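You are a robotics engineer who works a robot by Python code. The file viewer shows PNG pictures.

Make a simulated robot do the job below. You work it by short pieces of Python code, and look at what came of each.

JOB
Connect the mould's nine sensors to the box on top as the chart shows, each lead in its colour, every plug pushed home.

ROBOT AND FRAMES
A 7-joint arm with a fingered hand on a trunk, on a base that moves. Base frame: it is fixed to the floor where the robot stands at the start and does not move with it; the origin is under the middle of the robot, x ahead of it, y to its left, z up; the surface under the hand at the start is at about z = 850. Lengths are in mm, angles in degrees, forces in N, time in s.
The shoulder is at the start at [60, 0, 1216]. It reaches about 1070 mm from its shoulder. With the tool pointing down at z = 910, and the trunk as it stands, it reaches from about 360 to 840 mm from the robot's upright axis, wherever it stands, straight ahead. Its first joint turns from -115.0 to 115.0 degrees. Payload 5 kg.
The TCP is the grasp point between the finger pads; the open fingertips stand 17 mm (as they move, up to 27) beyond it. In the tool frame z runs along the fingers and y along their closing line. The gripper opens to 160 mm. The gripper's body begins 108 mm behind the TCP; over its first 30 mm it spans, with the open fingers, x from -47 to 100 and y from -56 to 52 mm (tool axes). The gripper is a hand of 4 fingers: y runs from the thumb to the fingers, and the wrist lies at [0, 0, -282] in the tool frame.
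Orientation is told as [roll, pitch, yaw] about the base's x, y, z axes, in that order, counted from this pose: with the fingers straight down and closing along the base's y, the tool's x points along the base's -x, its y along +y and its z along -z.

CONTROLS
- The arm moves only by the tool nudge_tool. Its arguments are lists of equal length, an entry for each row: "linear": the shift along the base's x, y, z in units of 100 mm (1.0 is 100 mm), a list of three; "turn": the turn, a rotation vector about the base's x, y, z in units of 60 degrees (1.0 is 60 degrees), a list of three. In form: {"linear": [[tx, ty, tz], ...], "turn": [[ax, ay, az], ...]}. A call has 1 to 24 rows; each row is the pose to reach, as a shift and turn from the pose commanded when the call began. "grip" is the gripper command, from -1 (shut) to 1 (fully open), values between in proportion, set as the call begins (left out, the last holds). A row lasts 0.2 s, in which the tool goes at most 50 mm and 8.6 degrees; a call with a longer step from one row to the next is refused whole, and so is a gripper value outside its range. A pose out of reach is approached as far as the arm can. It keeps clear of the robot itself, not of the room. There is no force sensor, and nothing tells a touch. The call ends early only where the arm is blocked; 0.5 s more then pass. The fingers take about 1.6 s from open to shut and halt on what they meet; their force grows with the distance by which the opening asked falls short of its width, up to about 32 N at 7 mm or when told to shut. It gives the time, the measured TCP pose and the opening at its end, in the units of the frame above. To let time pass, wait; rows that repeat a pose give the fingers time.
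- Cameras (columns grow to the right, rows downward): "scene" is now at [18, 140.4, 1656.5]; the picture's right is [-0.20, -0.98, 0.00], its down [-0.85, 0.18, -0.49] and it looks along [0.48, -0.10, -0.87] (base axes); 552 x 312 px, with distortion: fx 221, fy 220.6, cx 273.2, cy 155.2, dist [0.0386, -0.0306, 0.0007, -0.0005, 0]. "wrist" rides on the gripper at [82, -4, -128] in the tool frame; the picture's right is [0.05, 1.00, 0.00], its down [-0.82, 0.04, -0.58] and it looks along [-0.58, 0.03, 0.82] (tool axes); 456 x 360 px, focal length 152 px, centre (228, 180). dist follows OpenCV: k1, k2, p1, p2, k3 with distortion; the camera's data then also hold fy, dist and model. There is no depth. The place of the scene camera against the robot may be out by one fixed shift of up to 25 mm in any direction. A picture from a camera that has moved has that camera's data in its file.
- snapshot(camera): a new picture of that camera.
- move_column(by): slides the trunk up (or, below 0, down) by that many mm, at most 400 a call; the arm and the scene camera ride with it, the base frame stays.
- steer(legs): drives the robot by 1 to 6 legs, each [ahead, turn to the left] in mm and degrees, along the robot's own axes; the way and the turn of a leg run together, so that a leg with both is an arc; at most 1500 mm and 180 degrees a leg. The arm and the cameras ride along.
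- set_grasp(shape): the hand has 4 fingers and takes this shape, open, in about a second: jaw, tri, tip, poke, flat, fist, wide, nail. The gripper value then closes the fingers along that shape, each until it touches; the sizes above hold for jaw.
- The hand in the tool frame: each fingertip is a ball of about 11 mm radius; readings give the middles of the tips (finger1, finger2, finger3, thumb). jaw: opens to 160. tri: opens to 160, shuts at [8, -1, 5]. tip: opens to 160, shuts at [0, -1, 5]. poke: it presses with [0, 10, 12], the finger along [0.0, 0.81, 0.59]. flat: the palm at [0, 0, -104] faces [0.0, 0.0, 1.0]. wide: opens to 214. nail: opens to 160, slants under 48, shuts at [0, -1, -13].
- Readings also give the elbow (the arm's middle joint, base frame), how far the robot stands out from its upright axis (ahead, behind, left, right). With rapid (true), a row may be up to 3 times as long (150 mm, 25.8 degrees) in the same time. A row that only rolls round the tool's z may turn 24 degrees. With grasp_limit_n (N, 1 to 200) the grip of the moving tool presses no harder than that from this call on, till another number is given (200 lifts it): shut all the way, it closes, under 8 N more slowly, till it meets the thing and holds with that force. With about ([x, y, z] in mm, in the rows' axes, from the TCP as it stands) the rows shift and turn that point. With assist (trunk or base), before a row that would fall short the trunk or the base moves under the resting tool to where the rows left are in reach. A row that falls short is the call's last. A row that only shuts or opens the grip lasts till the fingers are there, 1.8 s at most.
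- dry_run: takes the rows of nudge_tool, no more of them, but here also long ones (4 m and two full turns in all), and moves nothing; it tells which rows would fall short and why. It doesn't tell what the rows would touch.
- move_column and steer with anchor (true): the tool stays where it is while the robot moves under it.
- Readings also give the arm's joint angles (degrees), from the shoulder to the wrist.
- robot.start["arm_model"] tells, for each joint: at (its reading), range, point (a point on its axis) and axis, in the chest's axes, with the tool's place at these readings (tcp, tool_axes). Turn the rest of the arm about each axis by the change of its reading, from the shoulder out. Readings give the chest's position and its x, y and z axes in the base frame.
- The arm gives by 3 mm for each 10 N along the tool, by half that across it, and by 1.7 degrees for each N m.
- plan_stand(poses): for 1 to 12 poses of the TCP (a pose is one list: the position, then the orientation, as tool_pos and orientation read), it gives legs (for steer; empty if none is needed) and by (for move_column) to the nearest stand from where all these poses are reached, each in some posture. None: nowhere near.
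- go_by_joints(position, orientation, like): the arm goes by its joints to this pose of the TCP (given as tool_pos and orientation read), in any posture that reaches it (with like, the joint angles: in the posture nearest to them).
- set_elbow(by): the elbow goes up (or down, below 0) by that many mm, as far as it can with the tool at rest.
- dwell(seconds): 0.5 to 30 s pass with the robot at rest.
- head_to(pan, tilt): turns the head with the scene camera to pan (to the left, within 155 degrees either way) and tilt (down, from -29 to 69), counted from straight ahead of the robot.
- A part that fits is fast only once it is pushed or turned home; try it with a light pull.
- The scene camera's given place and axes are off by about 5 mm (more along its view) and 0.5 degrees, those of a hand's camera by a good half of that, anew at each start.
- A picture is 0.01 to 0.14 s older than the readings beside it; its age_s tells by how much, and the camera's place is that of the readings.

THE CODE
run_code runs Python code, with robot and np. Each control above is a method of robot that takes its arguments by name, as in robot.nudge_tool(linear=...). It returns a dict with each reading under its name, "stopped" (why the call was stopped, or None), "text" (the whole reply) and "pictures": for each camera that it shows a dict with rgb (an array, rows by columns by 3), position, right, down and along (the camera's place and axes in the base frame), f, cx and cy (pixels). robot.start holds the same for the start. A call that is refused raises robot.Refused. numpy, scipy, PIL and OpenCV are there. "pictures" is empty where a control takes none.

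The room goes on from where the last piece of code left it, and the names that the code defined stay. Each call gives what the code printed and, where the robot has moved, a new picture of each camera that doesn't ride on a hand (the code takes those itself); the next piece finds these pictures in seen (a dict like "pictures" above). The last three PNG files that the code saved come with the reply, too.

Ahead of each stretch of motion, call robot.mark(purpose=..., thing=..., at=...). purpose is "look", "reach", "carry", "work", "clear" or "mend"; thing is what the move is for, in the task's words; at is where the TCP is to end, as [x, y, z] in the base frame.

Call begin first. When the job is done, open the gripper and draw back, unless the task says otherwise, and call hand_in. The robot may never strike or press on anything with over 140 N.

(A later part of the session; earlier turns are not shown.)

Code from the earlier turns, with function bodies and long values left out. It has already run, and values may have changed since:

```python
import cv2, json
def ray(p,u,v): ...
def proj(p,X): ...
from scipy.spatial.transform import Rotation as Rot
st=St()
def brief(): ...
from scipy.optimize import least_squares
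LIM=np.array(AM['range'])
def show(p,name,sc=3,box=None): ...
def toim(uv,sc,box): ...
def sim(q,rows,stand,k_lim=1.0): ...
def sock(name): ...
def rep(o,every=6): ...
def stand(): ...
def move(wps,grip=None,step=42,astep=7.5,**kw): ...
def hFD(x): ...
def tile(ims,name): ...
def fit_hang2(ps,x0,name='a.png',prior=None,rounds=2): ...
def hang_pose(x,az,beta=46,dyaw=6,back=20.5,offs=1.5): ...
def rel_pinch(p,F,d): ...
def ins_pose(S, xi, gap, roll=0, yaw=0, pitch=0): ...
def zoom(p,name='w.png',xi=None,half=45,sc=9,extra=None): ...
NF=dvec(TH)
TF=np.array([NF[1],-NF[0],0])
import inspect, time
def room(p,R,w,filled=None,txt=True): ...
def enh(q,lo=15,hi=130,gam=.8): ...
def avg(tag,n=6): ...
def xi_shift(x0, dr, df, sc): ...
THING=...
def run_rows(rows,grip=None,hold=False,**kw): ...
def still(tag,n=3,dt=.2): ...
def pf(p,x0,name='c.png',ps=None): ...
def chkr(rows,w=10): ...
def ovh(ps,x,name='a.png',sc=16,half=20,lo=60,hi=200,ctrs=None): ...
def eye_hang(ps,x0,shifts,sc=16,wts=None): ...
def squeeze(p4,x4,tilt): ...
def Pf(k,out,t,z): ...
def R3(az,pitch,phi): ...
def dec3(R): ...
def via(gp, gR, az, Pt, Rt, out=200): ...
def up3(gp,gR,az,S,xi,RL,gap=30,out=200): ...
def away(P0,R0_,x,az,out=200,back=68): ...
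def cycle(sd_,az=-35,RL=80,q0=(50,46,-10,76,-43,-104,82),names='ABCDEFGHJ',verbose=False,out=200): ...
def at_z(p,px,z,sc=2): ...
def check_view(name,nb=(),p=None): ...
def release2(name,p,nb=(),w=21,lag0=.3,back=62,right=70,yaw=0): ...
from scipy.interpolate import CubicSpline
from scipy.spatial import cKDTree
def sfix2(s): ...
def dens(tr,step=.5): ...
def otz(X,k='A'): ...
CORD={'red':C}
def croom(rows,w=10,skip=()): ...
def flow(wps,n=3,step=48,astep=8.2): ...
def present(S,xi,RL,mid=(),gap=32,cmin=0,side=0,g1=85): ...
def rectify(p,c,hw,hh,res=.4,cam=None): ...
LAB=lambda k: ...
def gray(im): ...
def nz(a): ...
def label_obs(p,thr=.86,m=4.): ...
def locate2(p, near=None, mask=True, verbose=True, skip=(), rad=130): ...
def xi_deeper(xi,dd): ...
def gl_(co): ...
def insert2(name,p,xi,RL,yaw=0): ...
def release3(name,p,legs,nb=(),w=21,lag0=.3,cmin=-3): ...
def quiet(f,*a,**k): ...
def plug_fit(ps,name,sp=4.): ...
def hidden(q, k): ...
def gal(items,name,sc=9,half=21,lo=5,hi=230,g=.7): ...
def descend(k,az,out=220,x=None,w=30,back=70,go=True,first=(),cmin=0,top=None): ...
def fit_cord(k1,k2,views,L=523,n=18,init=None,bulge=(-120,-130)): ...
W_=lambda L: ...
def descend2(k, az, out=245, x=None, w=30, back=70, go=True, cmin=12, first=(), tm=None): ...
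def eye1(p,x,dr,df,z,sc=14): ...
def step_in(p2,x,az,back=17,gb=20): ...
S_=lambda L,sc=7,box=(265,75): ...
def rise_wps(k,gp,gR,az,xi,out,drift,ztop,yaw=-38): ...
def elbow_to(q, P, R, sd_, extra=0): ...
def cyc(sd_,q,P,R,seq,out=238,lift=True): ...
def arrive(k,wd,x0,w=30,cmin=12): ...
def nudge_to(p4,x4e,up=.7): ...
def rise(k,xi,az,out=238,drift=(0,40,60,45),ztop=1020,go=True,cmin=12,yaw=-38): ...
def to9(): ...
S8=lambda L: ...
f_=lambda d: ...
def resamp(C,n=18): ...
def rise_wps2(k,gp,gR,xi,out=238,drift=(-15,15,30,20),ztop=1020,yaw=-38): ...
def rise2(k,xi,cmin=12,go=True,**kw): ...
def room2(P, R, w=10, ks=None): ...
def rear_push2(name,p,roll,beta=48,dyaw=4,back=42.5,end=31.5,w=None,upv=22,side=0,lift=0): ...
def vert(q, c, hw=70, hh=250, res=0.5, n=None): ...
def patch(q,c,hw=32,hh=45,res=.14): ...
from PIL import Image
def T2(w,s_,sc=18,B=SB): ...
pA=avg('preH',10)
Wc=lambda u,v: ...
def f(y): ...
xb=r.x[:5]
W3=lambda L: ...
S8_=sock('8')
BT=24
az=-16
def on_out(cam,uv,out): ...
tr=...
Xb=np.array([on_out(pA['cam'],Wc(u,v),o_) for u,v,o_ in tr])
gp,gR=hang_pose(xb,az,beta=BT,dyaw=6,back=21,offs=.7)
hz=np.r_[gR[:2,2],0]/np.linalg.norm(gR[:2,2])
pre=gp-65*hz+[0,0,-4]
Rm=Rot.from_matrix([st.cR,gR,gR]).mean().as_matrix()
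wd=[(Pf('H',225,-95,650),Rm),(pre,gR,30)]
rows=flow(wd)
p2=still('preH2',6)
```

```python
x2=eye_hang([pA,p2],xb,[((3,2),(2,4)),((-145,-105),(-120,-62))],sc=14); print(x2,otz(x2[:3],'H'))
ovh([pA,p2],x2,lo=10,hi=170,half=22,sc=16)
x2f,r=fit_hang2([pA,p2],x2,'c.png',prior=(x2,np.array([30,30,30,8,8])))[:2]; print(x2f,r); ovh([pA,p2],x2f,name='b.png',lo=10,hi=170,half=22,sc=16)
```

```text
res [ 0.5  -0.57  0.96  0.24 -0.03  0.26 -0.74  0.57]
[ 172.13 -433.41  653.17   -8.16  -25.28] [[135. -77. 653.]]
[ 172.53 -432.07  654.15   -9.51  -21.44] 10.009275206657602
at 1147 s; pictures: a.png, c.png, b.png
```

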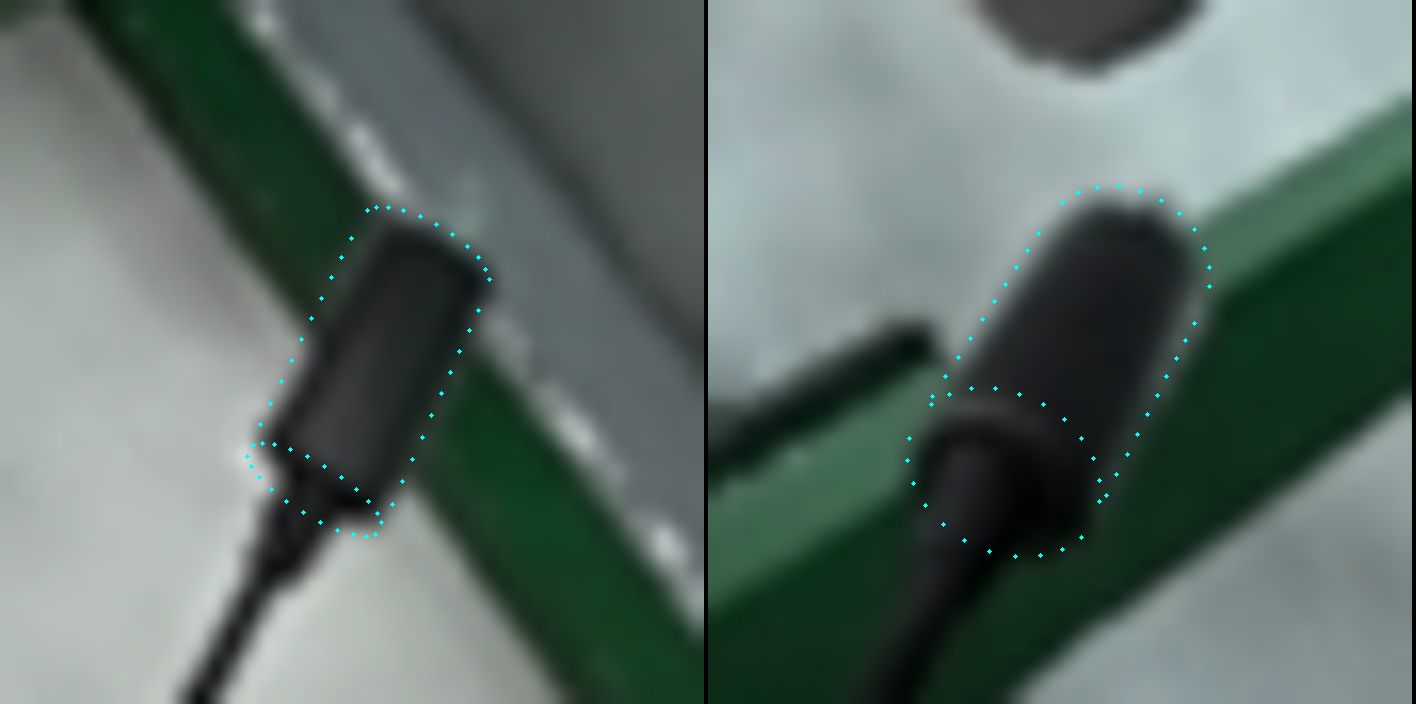

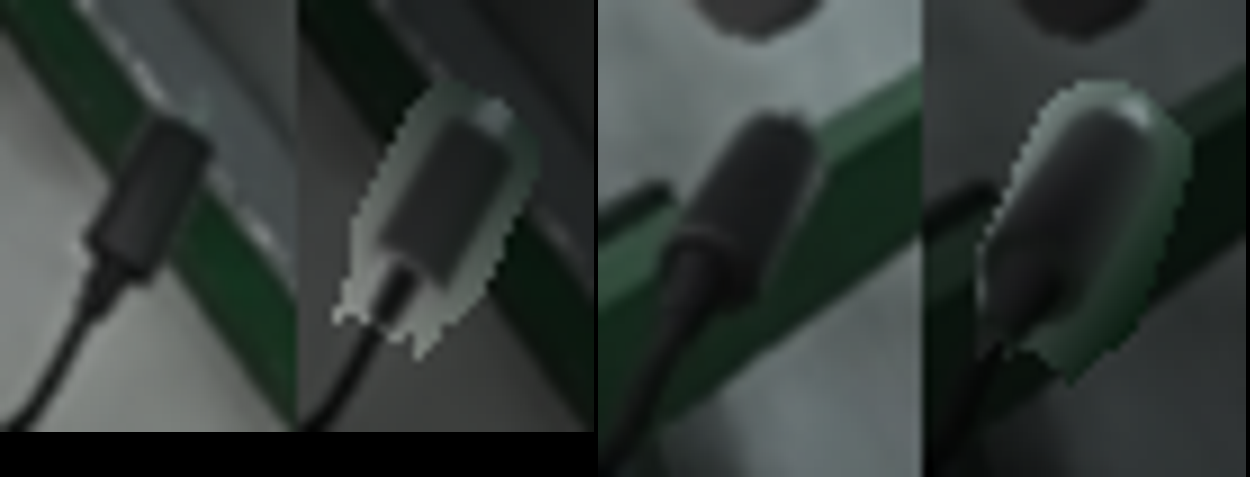

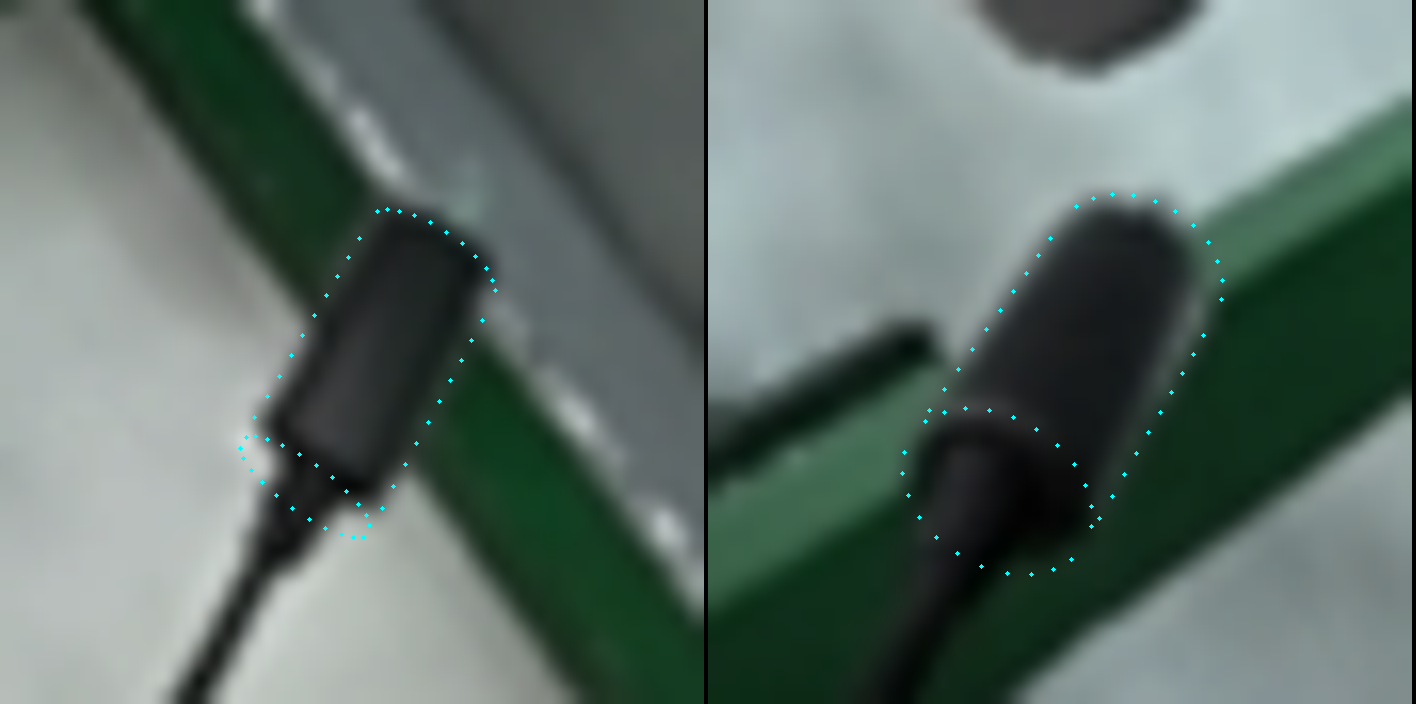

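```python
tA=dens([Wc(*a) for a in [(0,870),(150,838),(300,825),(450,808),(620,765),(720,665),(770,560),(745,490),(690,457),(550,445),(410,430),(300,455),(200,520),(130,600),(108,665),(125,700),(165,738),(260,720),(350,675),(460,600),(600,535),(730,475),(772,445),(842,325)]])
t2=dens(W3([(340,1078),(430,1035),(500,995),(560,950),(590,890),(600,820),(575,775),(530,738),(470,727),(330,735),(260,755),(190,795),(140,845),(127,890),(150,917),(200,912),(250,890),(340,840),(450,790),(550,748),(572,725),(592,680)]))
n=22; u=np.linspace(0,1,n); uu=np.linspace(0,1,240)
ia=np.linspace(0,len(tA)-1,n).astype(int); ib=np.linspace(0,len(t2)-1,n).astype(int)
X0=np.array([on_out(pA['cam'],tA[i],132) for i in ia]); F_,d_=hFD(x2); End=F_-39*d_
def f(x,w):
    X=np.r_[x.reshape(-1,3),[End]]; C=CubicSpline(u,X)(uu); sl=np.linalg.norm(np.diff(X,axis=0),axis=1); r=[(sl-sl.mean())*.2,np.diff(X,2,axis=0).ravel()*.05]
    uv=proj(pA['cam'],C); r+=[w*cKDTree(uv).query(tA[::len(tA)//60])[0],w*cKDTree(tA).query(uv[::4])[0]]
    uv=proj(p2['cam'],C); r+=[w*.6*cKDTree(uv).query(t2[::len(t2)//60])[0],w*.6*cKDTree(t2).query(uv[40::4])[0]]
    return np.concatenate(r)
x_=X0[:-1].ravel()
for w in (.15,.5,1): x_=least_squares(f,x_,args=(w,),loss='soft_l1',diff_step=1e-3,max_nfev=60).x
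Xb=np.r_[x_.reshape(-1,3),[End]]; print(np.std(f(x_,1)).round(2),otz(Xb,'H').astype(int).tolist()); CORD['black']=CubicSpline(u,Xb)(uu)
im=np.array(Image.fromarray(np.rot90(enh(p2,10,170)['rgb'],2)).crop((0,190,230,360)).resize((1380,1020),Image.BICUBIC))
for a in toim(proj(p2['cam'],CORD['black'][::3]),6,(0,190)): cv2.circle(im,(int(a[0]),int(a[1])),2,(0,255,255),-1)
Image.fromarray(im).save('a.png')
```

```text
0.26 [[89, -73, 796], [87, -80, 781], [86, -89, 766], [85, -99, 751], [84, -108, 734], [88, -114, 716], [101, -111, 702], [117, -103, 698], [130, -91, 703], [140, -82, 715], [148, -74, 730], [154, -64, 745], [155, -59, 762], [151, -61, 778], [139, -68, 784], [133, -78, 774], [133, -81, 759], [131, -83, 742], [128, -86, 725], [124, -90, 709], [125, -93, 691], [131, -87, 676]]
at 1147 s; pictures: a.png
```

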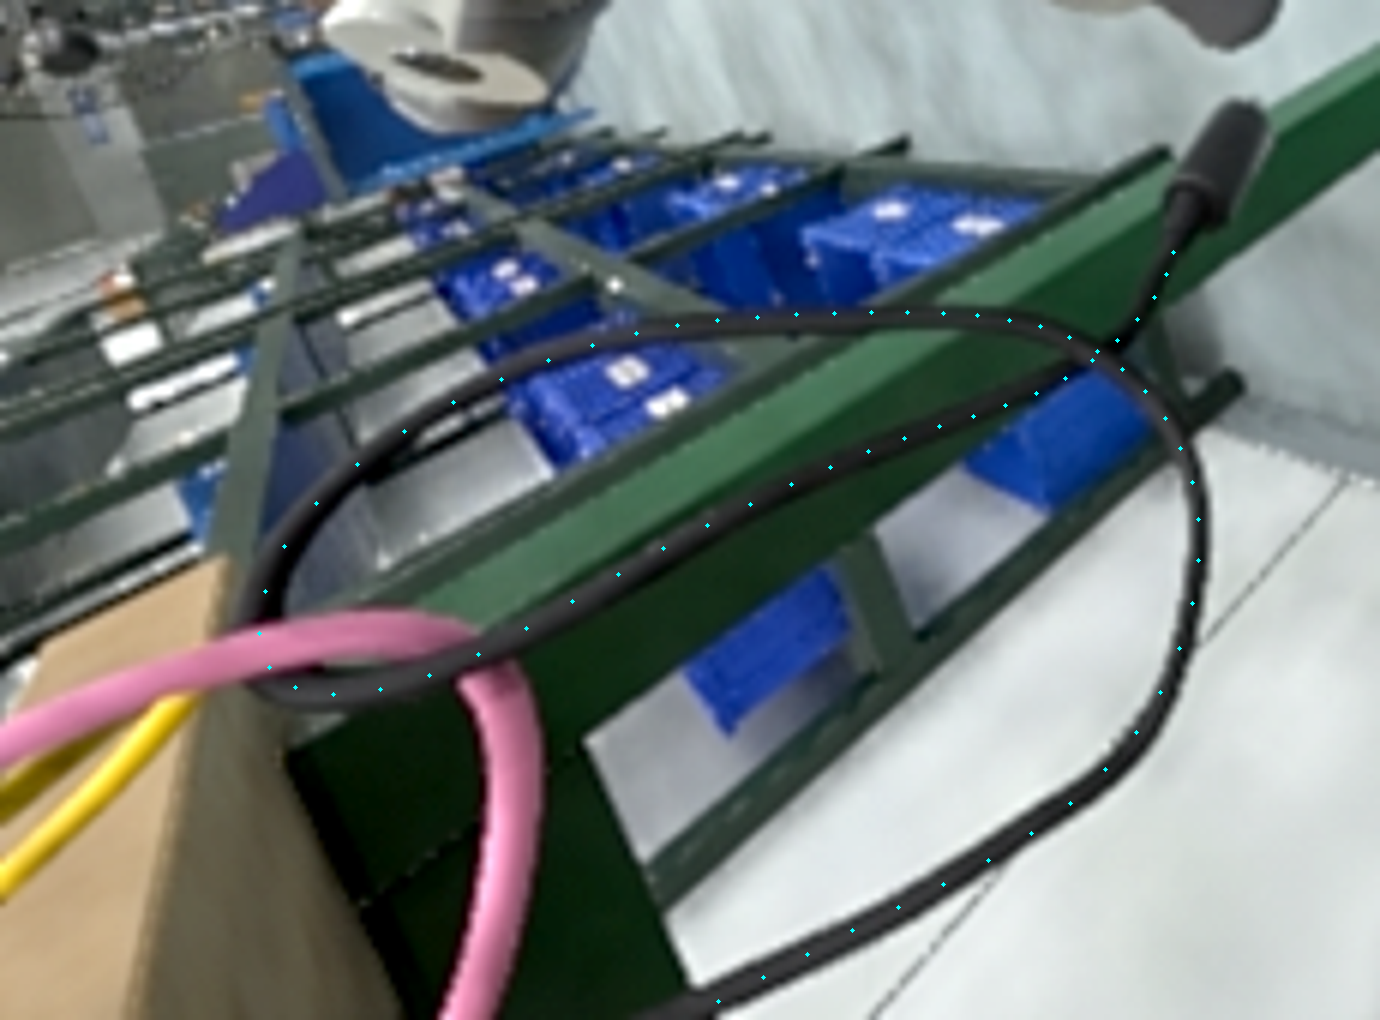

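```python
x2=np.array([172.3,-432.9,653.6,-8.8,-24.]); print(dec3(st.cR).round(0))
for beta in (26,30,34):
  for az in (-25,-16,-8,0,8):
    gp,gR=hang_pose(x2,az,beta=beta,dyaw=6,back=21,offs=.7)
    rows=flow([(gp,gR)]); o=sim(st.r['joint angles'],rows,stand())
    print(beta,az,'tool',dec3(gR).round(0),'cam',otz(gp+gR@[91,-2,-143],'H')[0],'table',room(gp,gR,30,txt=False)['table'][0],croom(rows,30),rep(o)[:40],o[-1][0].round(0))
```

```text
[-36.  27. -40.]
26 -25 tool [-38.  20. -33.] cam [ 180. -196.  781.] table 76.8 (18.8, 'black', 'f2') maxerr 0  min|q6| 34  maxstep 3  q4max 1 [-48.  73. -46. 111.  57. -36.  93.]
26 -16 tool [-31.  23. -34.] cam [ 187. -187.  787.] table 82.9 (18.0, 'black', 'f2') maxerr 0  min|q6| 35  maxstep 4  q4max 1 [-41.  66. -42. 115.  42. -44.  99.]
26 -8 tool [-25.  26. -35.] cam [ 193. -177.  792.] table 79.6 (14.4, 'black', 'f1P') maxerr 0  min|q6| 36  maxstep 7  q4max 1 [-35.  62. -39. 117.  30. -48. 101.]
26 0 tool [-18.  29. -35.] cam [ 197. -167.  798.] table 69.4 (9.8, 'black', 'f1P') maxerr 0  min|q6| 37  maxstep 11  q4max  [-29.  58. -36. 118.  17. -51. 103.]
26 8 tool [-11.  33. -35.] cam [ 199. -156.  803.] table 61.1 (6.7, 'black', 'f1P') maxerr 0  min|q6| 37  maxstep 15  q4max  [-23.  55. -34. 118.   4. -52. 104.]
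30 -25 tool [-40.  23. -34.] cam [ 169. -194.  787.] table 65.3 (15.2, 'green', 'body') maxerr 0  min|q6| 28  maxstep 3  q4max 1 [-49.  72. -48. 110.  58. -28.  88.]
30 -16 tool [-33.  26. -35.] cam [ 176. -185.  792.] table 71.2 (15.9, 'purple', 'body') maxerr 0  min|q6| 34  maxstep 3  q4max 1 [-42.  65. -42. 114.  41. -36.  94.]
30 -8 tool [-27.  30. -36.] cam [ 181. -177.  797.] table 75.5 (9.8, 'black', 'f1P') maxerr 0  min|q6| 35  maxstep 7  q4max 1 [-35.  60. -39. 116.  29. -41.  96.]
30 0 tool [-21.  33. -36.] cam [ 185. -168.  801.] table 67.8 (5.2, 'black', 'f1P') maxerr 0  min|q6| 36  maxstep 11  q4max  [-29.  56. -35. 117.  16. -43.  98.]
30 8 tool [-14.  36. -36.] cam [ 188. -158.  806.] table 60.0 (2.6, 'black', 'f1P') maxerr 0  min|q6| 36  maxstep 15  q4max  [-22.  53. -33. 117.   2. -44. 100.]
34 -25 tool [-43.  26. -35.] cam [ 159. -191.  792.] table 53.8 (8.7, 'green', 'body') maxerr 0  min|q6| 20  maxstep 5  q4max 1 [-50.  72. -51. 109.  58. -20.  83.]
34 -16 tool [-36.  30. -37.] cam [ 165. -184.  797.] table 59.4 (10.5, 'purple', 'body') maxerr 0  min|q6| 29  maxstep 3  q4max 1 [-42.  64. -43. 112.  42. -29.  89.]
34 -8 tool [-30.  33. -37.] cam [ 170. -176.  801.] table 63.7 (3.4, 'purple', 'body') maxerr 0  min|q6| 33  maxstep 7  q4max 1 [-36.  58. -39. 114.  28. -33.  92.]
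34 0 tool [-24.  36. -38.] cam [ 174. -169.  805.] table 66.5 (-2.5, 'purple', 'body') maxerr 0  min|q6| 35  maxstep 11  q4max  [-29.  54. -35. 115.  15. -35.  93.]
34 8 tool [-17.  39. -38.] cam [ 176. -160.  809.] table 59.1 (-5.8, 'purple', 'body') maxerr 0  min|q6| 35  maxstep 16  q4max  [-22.  51. -31. 115.   1. -35.  95.]
at 1147 s; pictures: none, as the robot has not moved
```

```python
BT=30; az=-19
gp,gR=hang_pose(x2,az,beta=BT,dyaw=6,back=20.5,offs=.7); hz=np.r_[gR[:2,2],0]/np.linalg.norm(gR[:2,2]); off=st.cp-p2['meas']
robot.mark(purpose='reach',thing=THING['H'],at=list(gp))
move([(gp+off-17*hz,gR,14)]); brief(); p3=avg('preH3',6); ovh([p2,p3],x2,lo=10,hi=190,half=22,sc=16); show(p3,'b.png',2)
print(pf(p3,x2,ps=[pA,p2,p3]))
```

```text
t 1148.7 pos [154.2, -418.4, 660.6] ori [50.5, 47.5, -156.8] w 29.2 cmd-meas [-0.72 -0.19  0.6 ] q [-45.6, 66.2, -43.4, 114.9, 47.4, -35.6, 93.2] stop None
(array([ 172.29, -432.4 ,  654.19,   -8.88,  -22.25]), np.float64(9.105103772629557))
at 1149 s; pictures: scene, a.png, b.png, c.png
```

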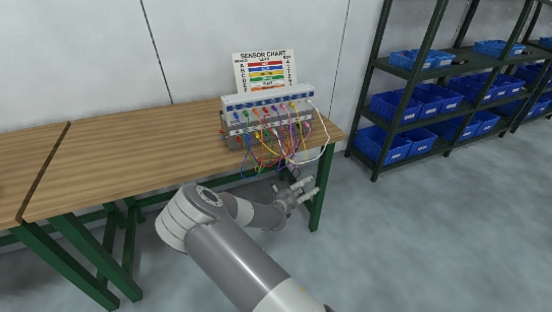

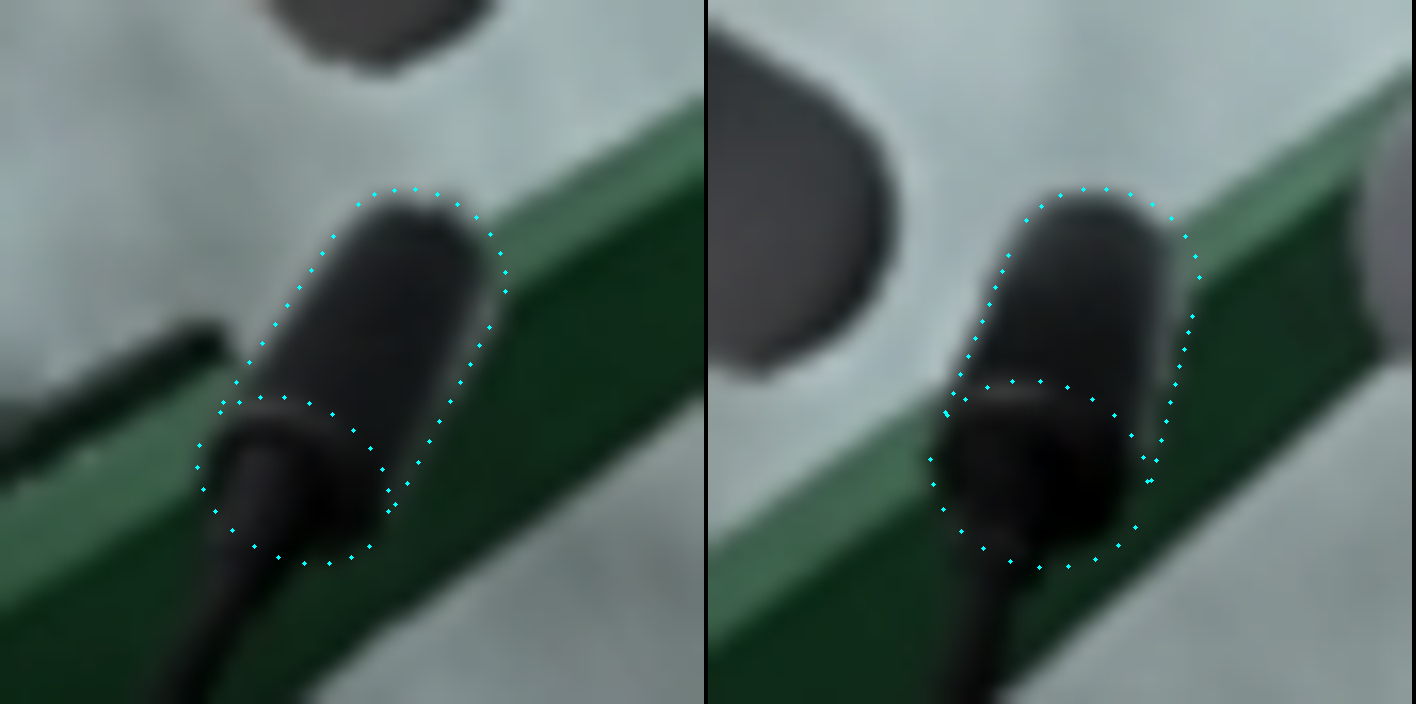

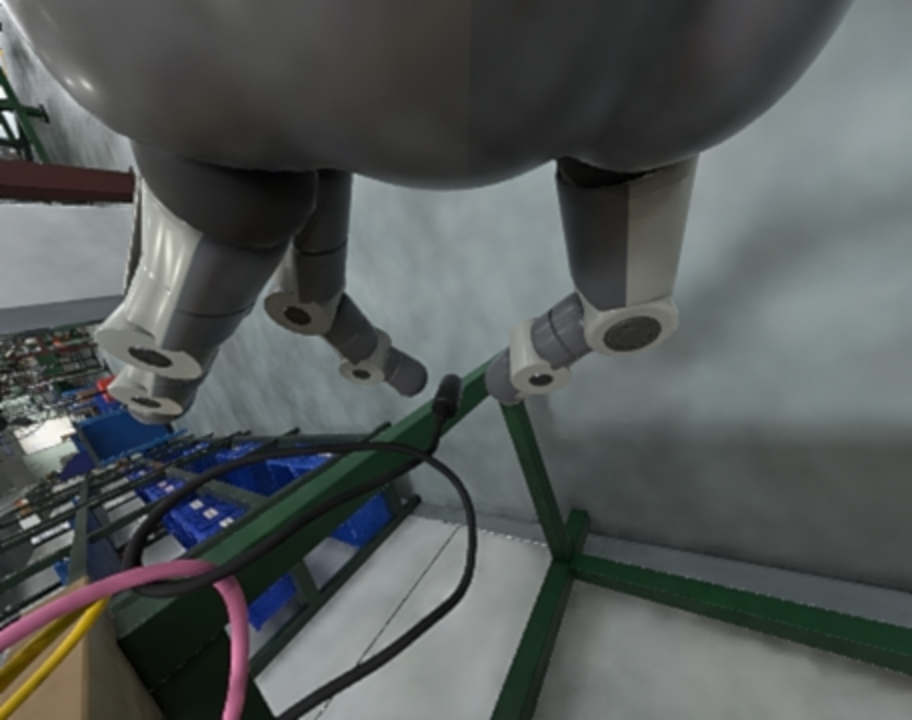

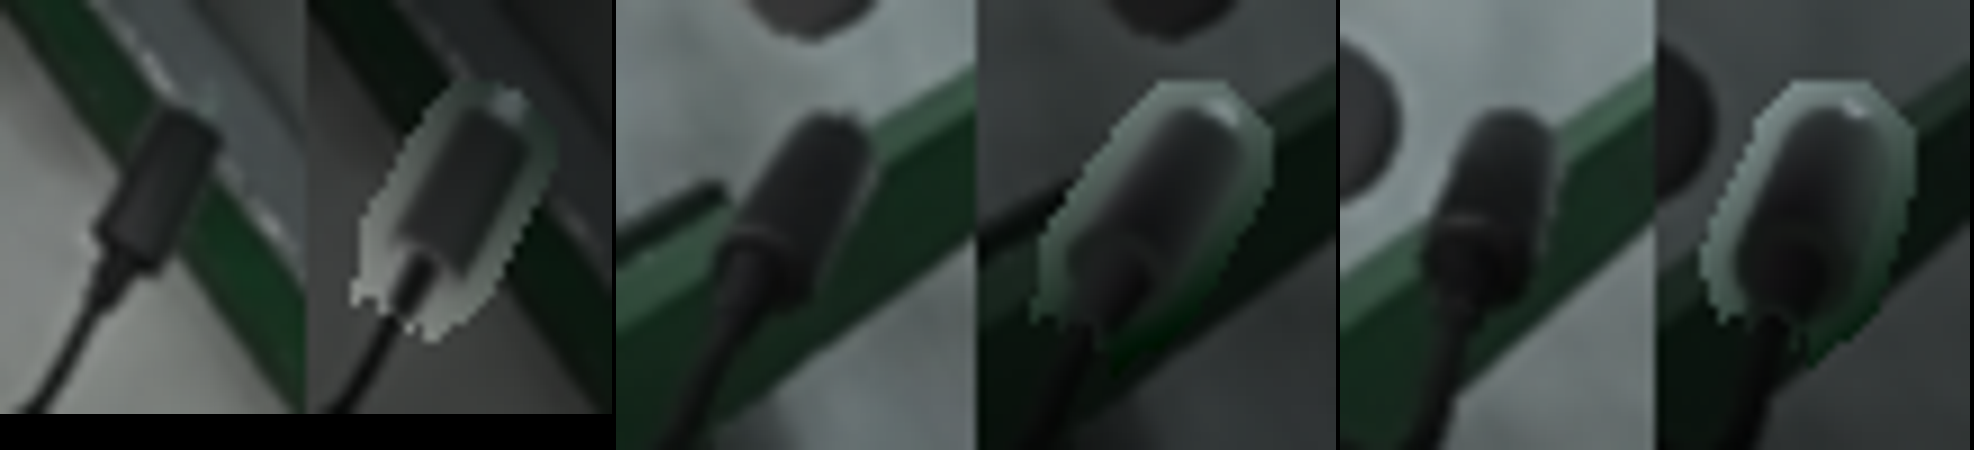

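```python
x3=eye_hang([pA,p2,p3],x2,[((2,-3),(0,2)),((0,-3),(0,0)),((-2,-4),(-5,0))],sc=16,wts=[.5,.7,2]); print(x3)
gp,gR=hang_pose(x3,az,beta=BT,dyaw=6,back=20.3,offs=.7); off=st.cp-p3['meas']
move([(gp+off,gR,7)]); brief(); p4=avg('preH4',6); print(rel_pinch(p4,*hFD(x3))); ovh([p3,p4],x3,lo=10,hi=190,half=24,sc=16)
print(pf(p4,x3,ps=[p2,p3,p4]))
```

```text
res [ 0.03 -0.06  0.07  0.14  0.07  0.03  0.17  0.02 -0.02 -0.01 -0.08  0.  ]
[ 172.13 -433.09  653.67   -8.27  -24.61]
t 1150.4 pos [165.6, -429.8, 662.2] ori [51.5, 47.6, -156.0] w 29.2 cmd-meas [1.38 0.99 0.42] q [-44.6, 67.6, -44.5, 113.1, 46.3, -35.0, 93.9] stop None
{'back': np.float64(18.6), 'pinch_left': np.float64(1.1), 'pinch_up': np.float64(2.9), 'beta': np.float64(30.2), 'dyaw': np.float64(6.2)}
(array([ 172.61, -434.45,  653.5 ,   -8.81,  -25.89]), np.float64(7.099729660083387))
at 1150 s; pictures: scene, a.png, c.png
```

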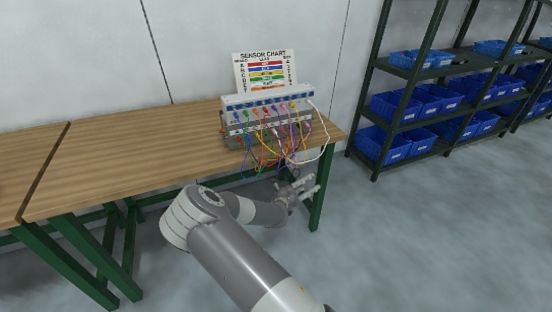

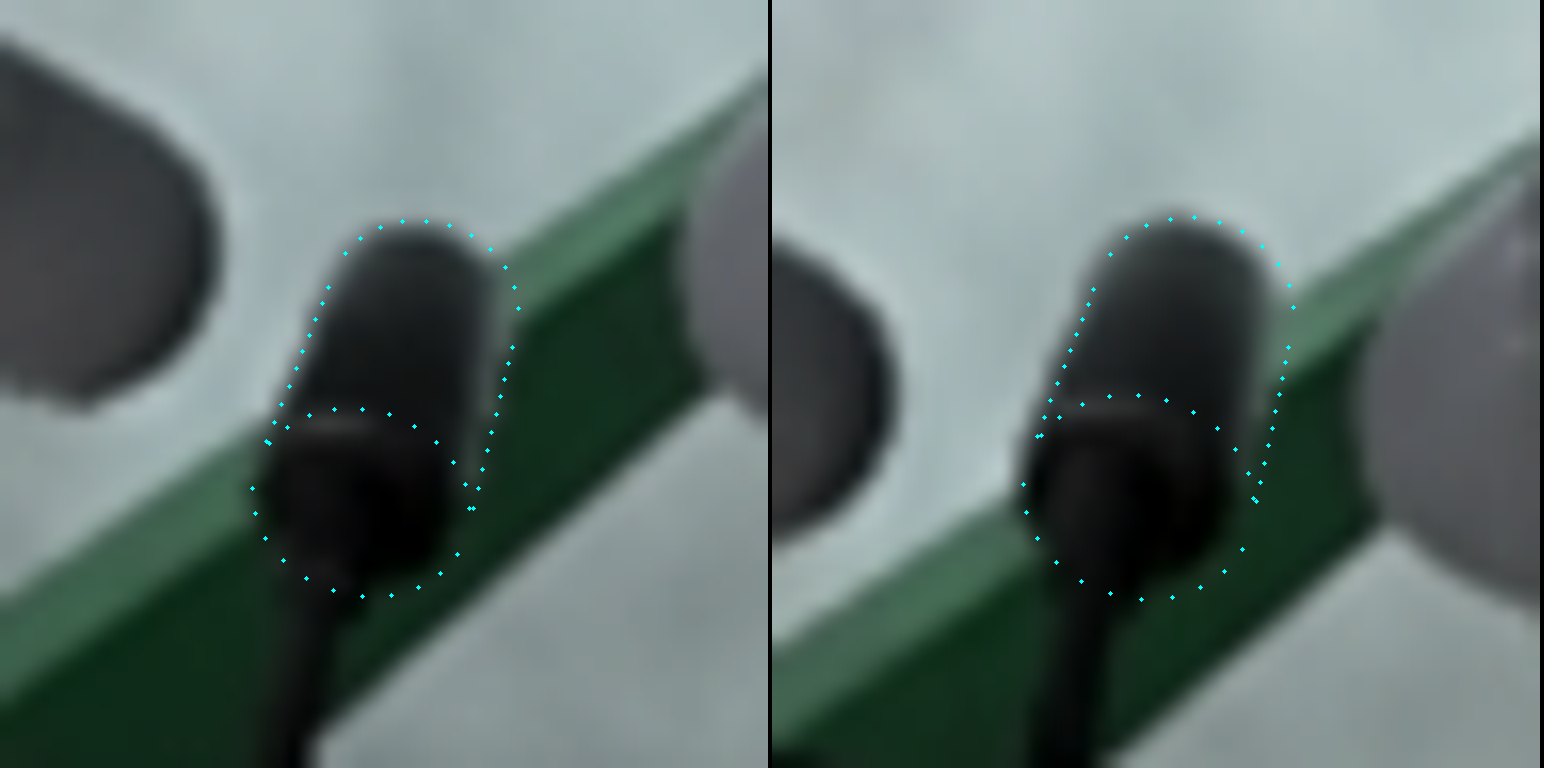

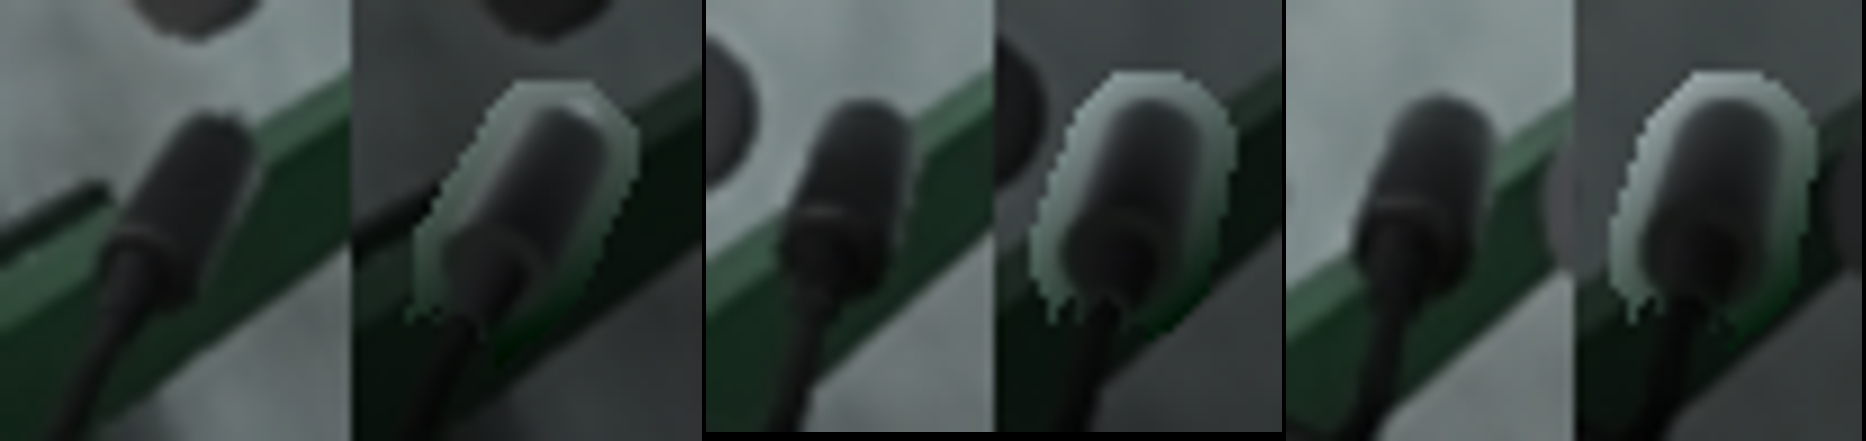

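```python
x4=np.array([172.3,-433.5,653.5,-8.4,-25.]); rpn=rel_pinch(p4,*hFD(x4)); print(rpn)
F,d=hFD(x4); l=p4['eR'][:,1]; u=np.cross(d,l); u/=np.linalg.norm(u)
move([(st.cp+u*(.5-rpn['pinch_up'])-d*(20.3-rpn['back']),st.cR)],step=3); p4b=avg('preH5',6); print(rel_pinch(p4b,*hFD(x4))); ovh([p4b],x4,lo=10,hi=190,half=24,sc=16); xf=pf(p4b,x4,ps=[p2,p4b])[0]; print(xf,rel_pinch(p4b,*hFD(xf)))
```

```text
{'back': np.float64(18.9), 'pinch_left': np.float64(0.9), 'pinch_up': np.float64(3.2), 'beta': np.float64(30.2), 'dyaw': np.float64(5.8)}
{'back': np.float64(20.3), 'pinch_left': np.float64(0.6), 'pinch_up': np.float64(1.1), 'beta': np.float64(30.3), 'dyaw': np.float64(5.8)}
[ 172.1  -434.27  653.42   -9.74  -26.42] {'back': np.float64(20.8), 'pinch_left': np.float64(0.1), 'pinch_up': np.float64(1.2), 'beta': np.float64(29.6), 'dyaw': np.float64(4.1)}
at 1151 s; pictures: scene, a.png, c.png
```

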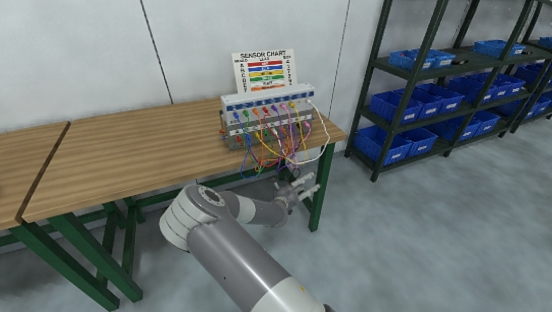

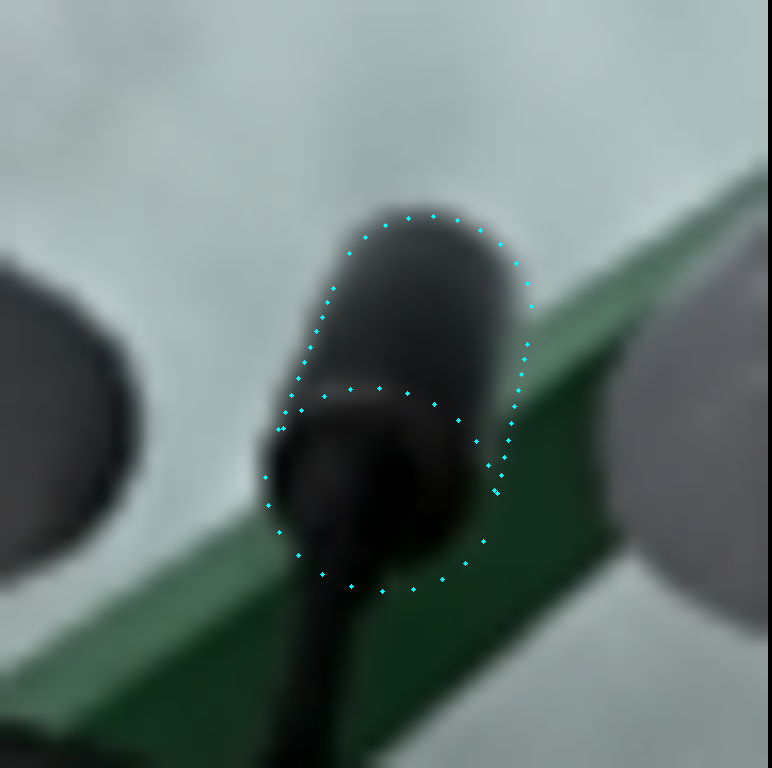

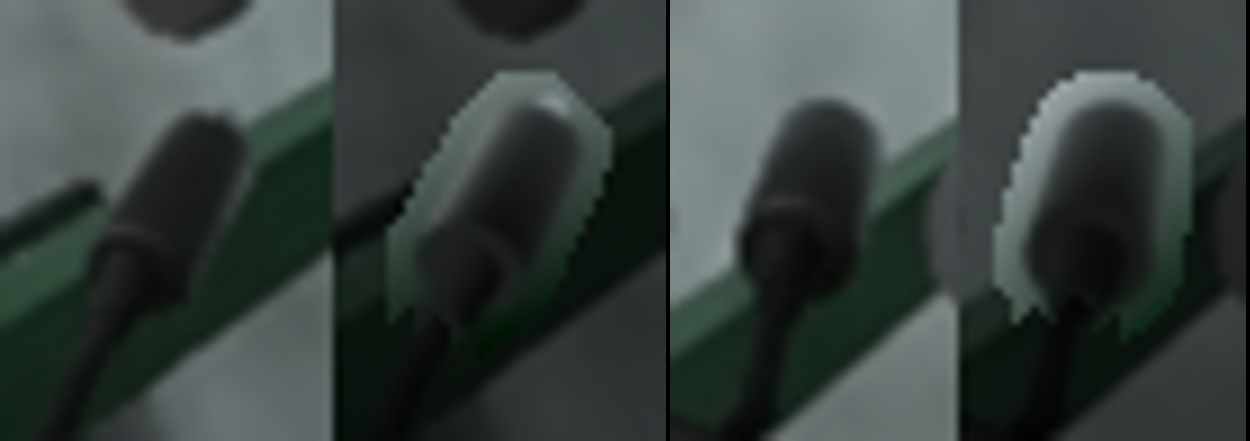

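```python
x4e=np.array([172.2,-433.9,653.5,-8.6,-25.3])
p5,xi=squeeze(p4b,x4e,x4e[3:]); p5=avg('heldH',8)
tile([zoom(enh(p5,10,170),None,half=25,sc=16),zoom(enh(p5,10,170),None,xi,half=25,sc=16)],'b.png')
```

```text
t 1152.7 pos [168.7, -429.5, 662.0] ori [51.5, 47.6, -155.9] w 10.8 cmd-meas [1.03 0.42 1.9 ] q [-44.6, 67.5, -44.6, 112.7, 46.2, -34.6, 93.5] stop None
[[30.0, 113.6, -5.6], [1.3, 13.4, 4.7], [-29.9, 112.8, -4.7], [0.0, -18.8, 3.5]] apart 32.2
[ 0.12 -2.78  6.71 30.18  5.46]
at 1153 s; pictures: scene, a.png, b.png
```

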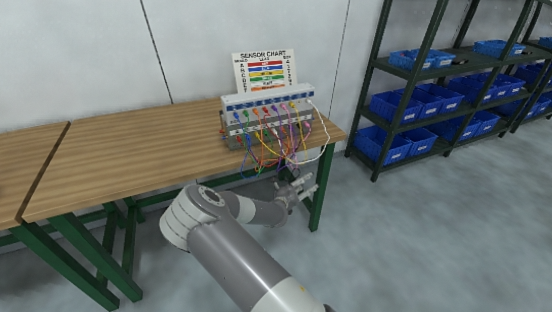

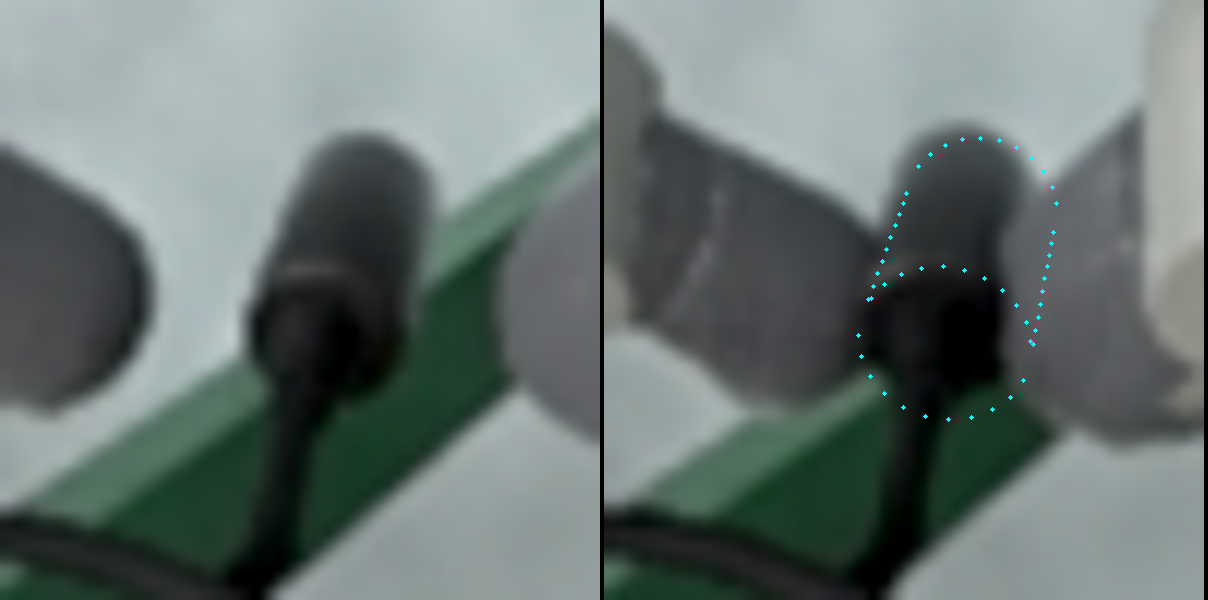

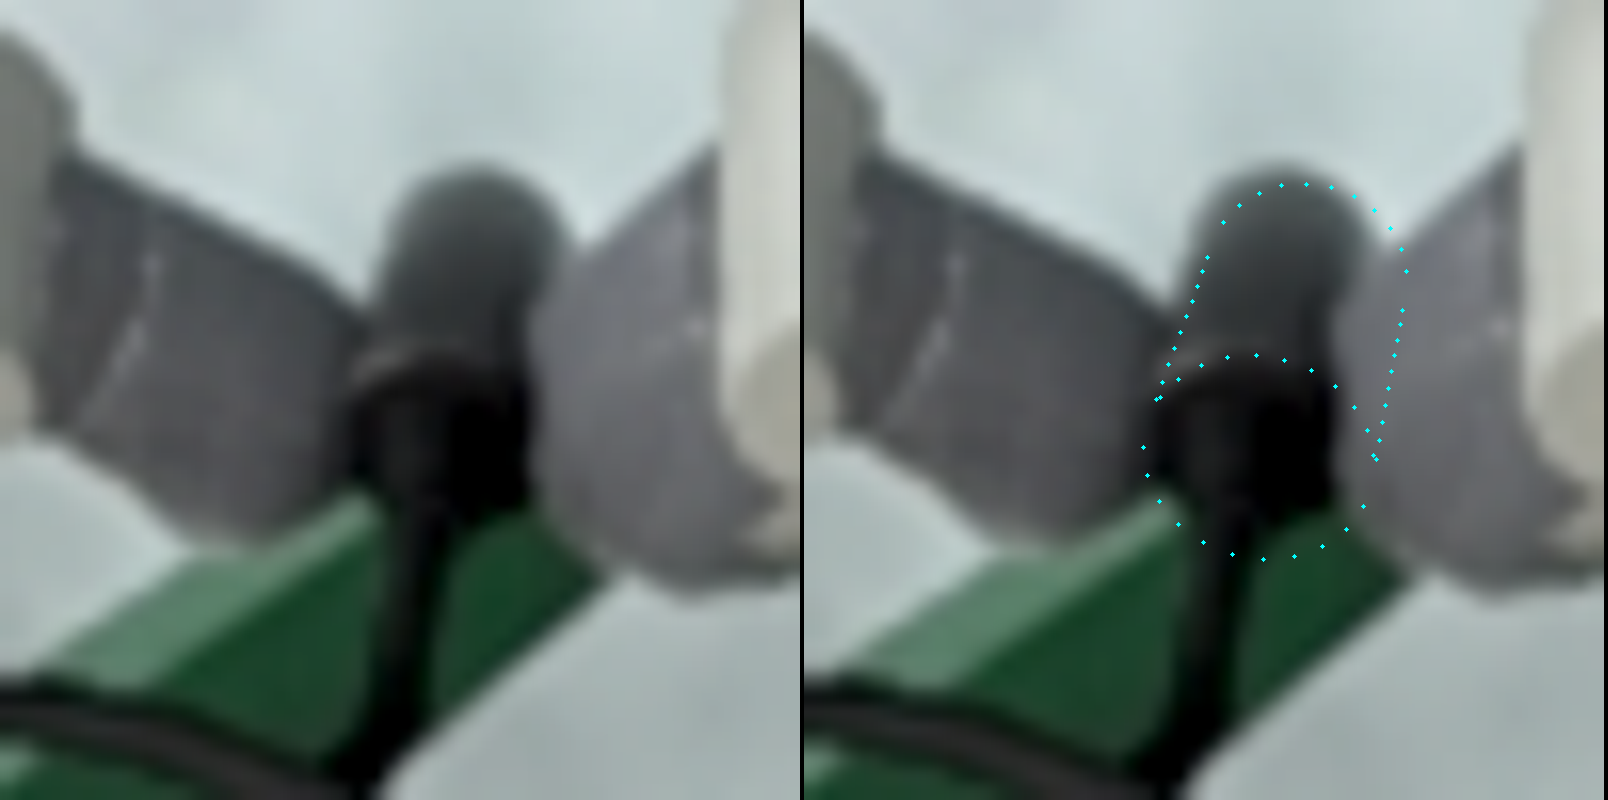

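```python
xi=xi_shift(xi,(-12,-16),(-20,-19),16); print(xi)
g0,R0_=st.cp.copy(),st.cR.copy(); o0,t0,z0=otz(g0,'H')[0]
Rh=ins_pose(sock('8'),xi,90,82,yaw=-32)[1]; a,b=dec3(R0_),dec3(Rh); print(a.round(0),b.round(0))
O=lambda sa,sp,sr:R3(a[0]+(b[0]-a[0])*sa,a[1]+(b[1]-a[1])*sp,a[2]+(b[2]-a[2])*sr)
wK=[(Pf('H',o0+8,t0,z0-60),R0_,22),(Pf('H',o0+32,t0+5,z0-118),O(.08,0,0),22),(Pf('H',235,-55,590),O(.3,.3,.15)),(Pf('H',262,-35,720),O(.55,.8,.5)),(Pf('H',262,-10,880),O(.85,1,.88)),(Pf('H',245,5,1020),Rh)]
rows=flow(wK,n=2); chkr(rows); print([croom([r_],10,skip=('black',)) for r_ in rows[::2]])
rows=flow(wK[:2],n=2)
robot.mark(purpose='carry',thing=THING['H'],at=list(ins_pose(sock('8'),xi,.6,88)[0]))
run_rows(rows,hold=True); brief(); p=avg('up',4); print(p['tips'],(p['cp']-p['ep']).round(1)); show(p,'b.png',3)
tile([zoom(enh(p,10,170),None,half=25,sc=16),zoom(enh(p,10,170),None,xi,half=25,sc=16)],'a.png')
```

```text
[-0.55 -1.76  5.76 29.49  3.94]
[-36.  25. -35.] [ 35.   5. -97.]
21 rows maxerr 0  min|q6| 35  maxstep 14  q4max 131 q1 -44..-6 q5 18..50 q7 94..131 end [  -6.   51.  -71.  106.   18. -164.  126.] {'face': (np.float64(120.0), 'thumb'), 'table': (np.float64(73.3), 'body'), 'plug': (np.float64(173.2), 'body'), 'cord': (np.float64(110.3), 'body')}
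[(26.4, 'green', 'body'), (57.2, 'green', 'body'), (99.0, 'green', 'body'), (137.1, 'green', 'body'), (132.1, 'pink', 'f1'), (89.8, 'white', 'f1'), (61.5, 'white', 'f1'), (61.4, 'white', 'f3'), (77.7, 'white', 'thumb'), (98.5, 'white', 'thumb'), (117.0, 'white', 'thumb')]
t 1154.6 pos [137.7, -438.2, 546.1] ori [51.5, 47.9, -150.3] w 10.8 cmd-meas [ 1.07  0.13 -0.1 ] q [-38.7, 81.3, -36.8, 109.7, 46.5, -51.8, 106.9] stop None
[[30.5, 95.0, 3.8], [1.3, 13.4, 4.7], [-30.1, 99.2, 3.3], [0.0, -18.8, 3.5]] [ 1.3 -0.6 -0.6]
at 1155 s; pictures: scene, b.png, a.png
```

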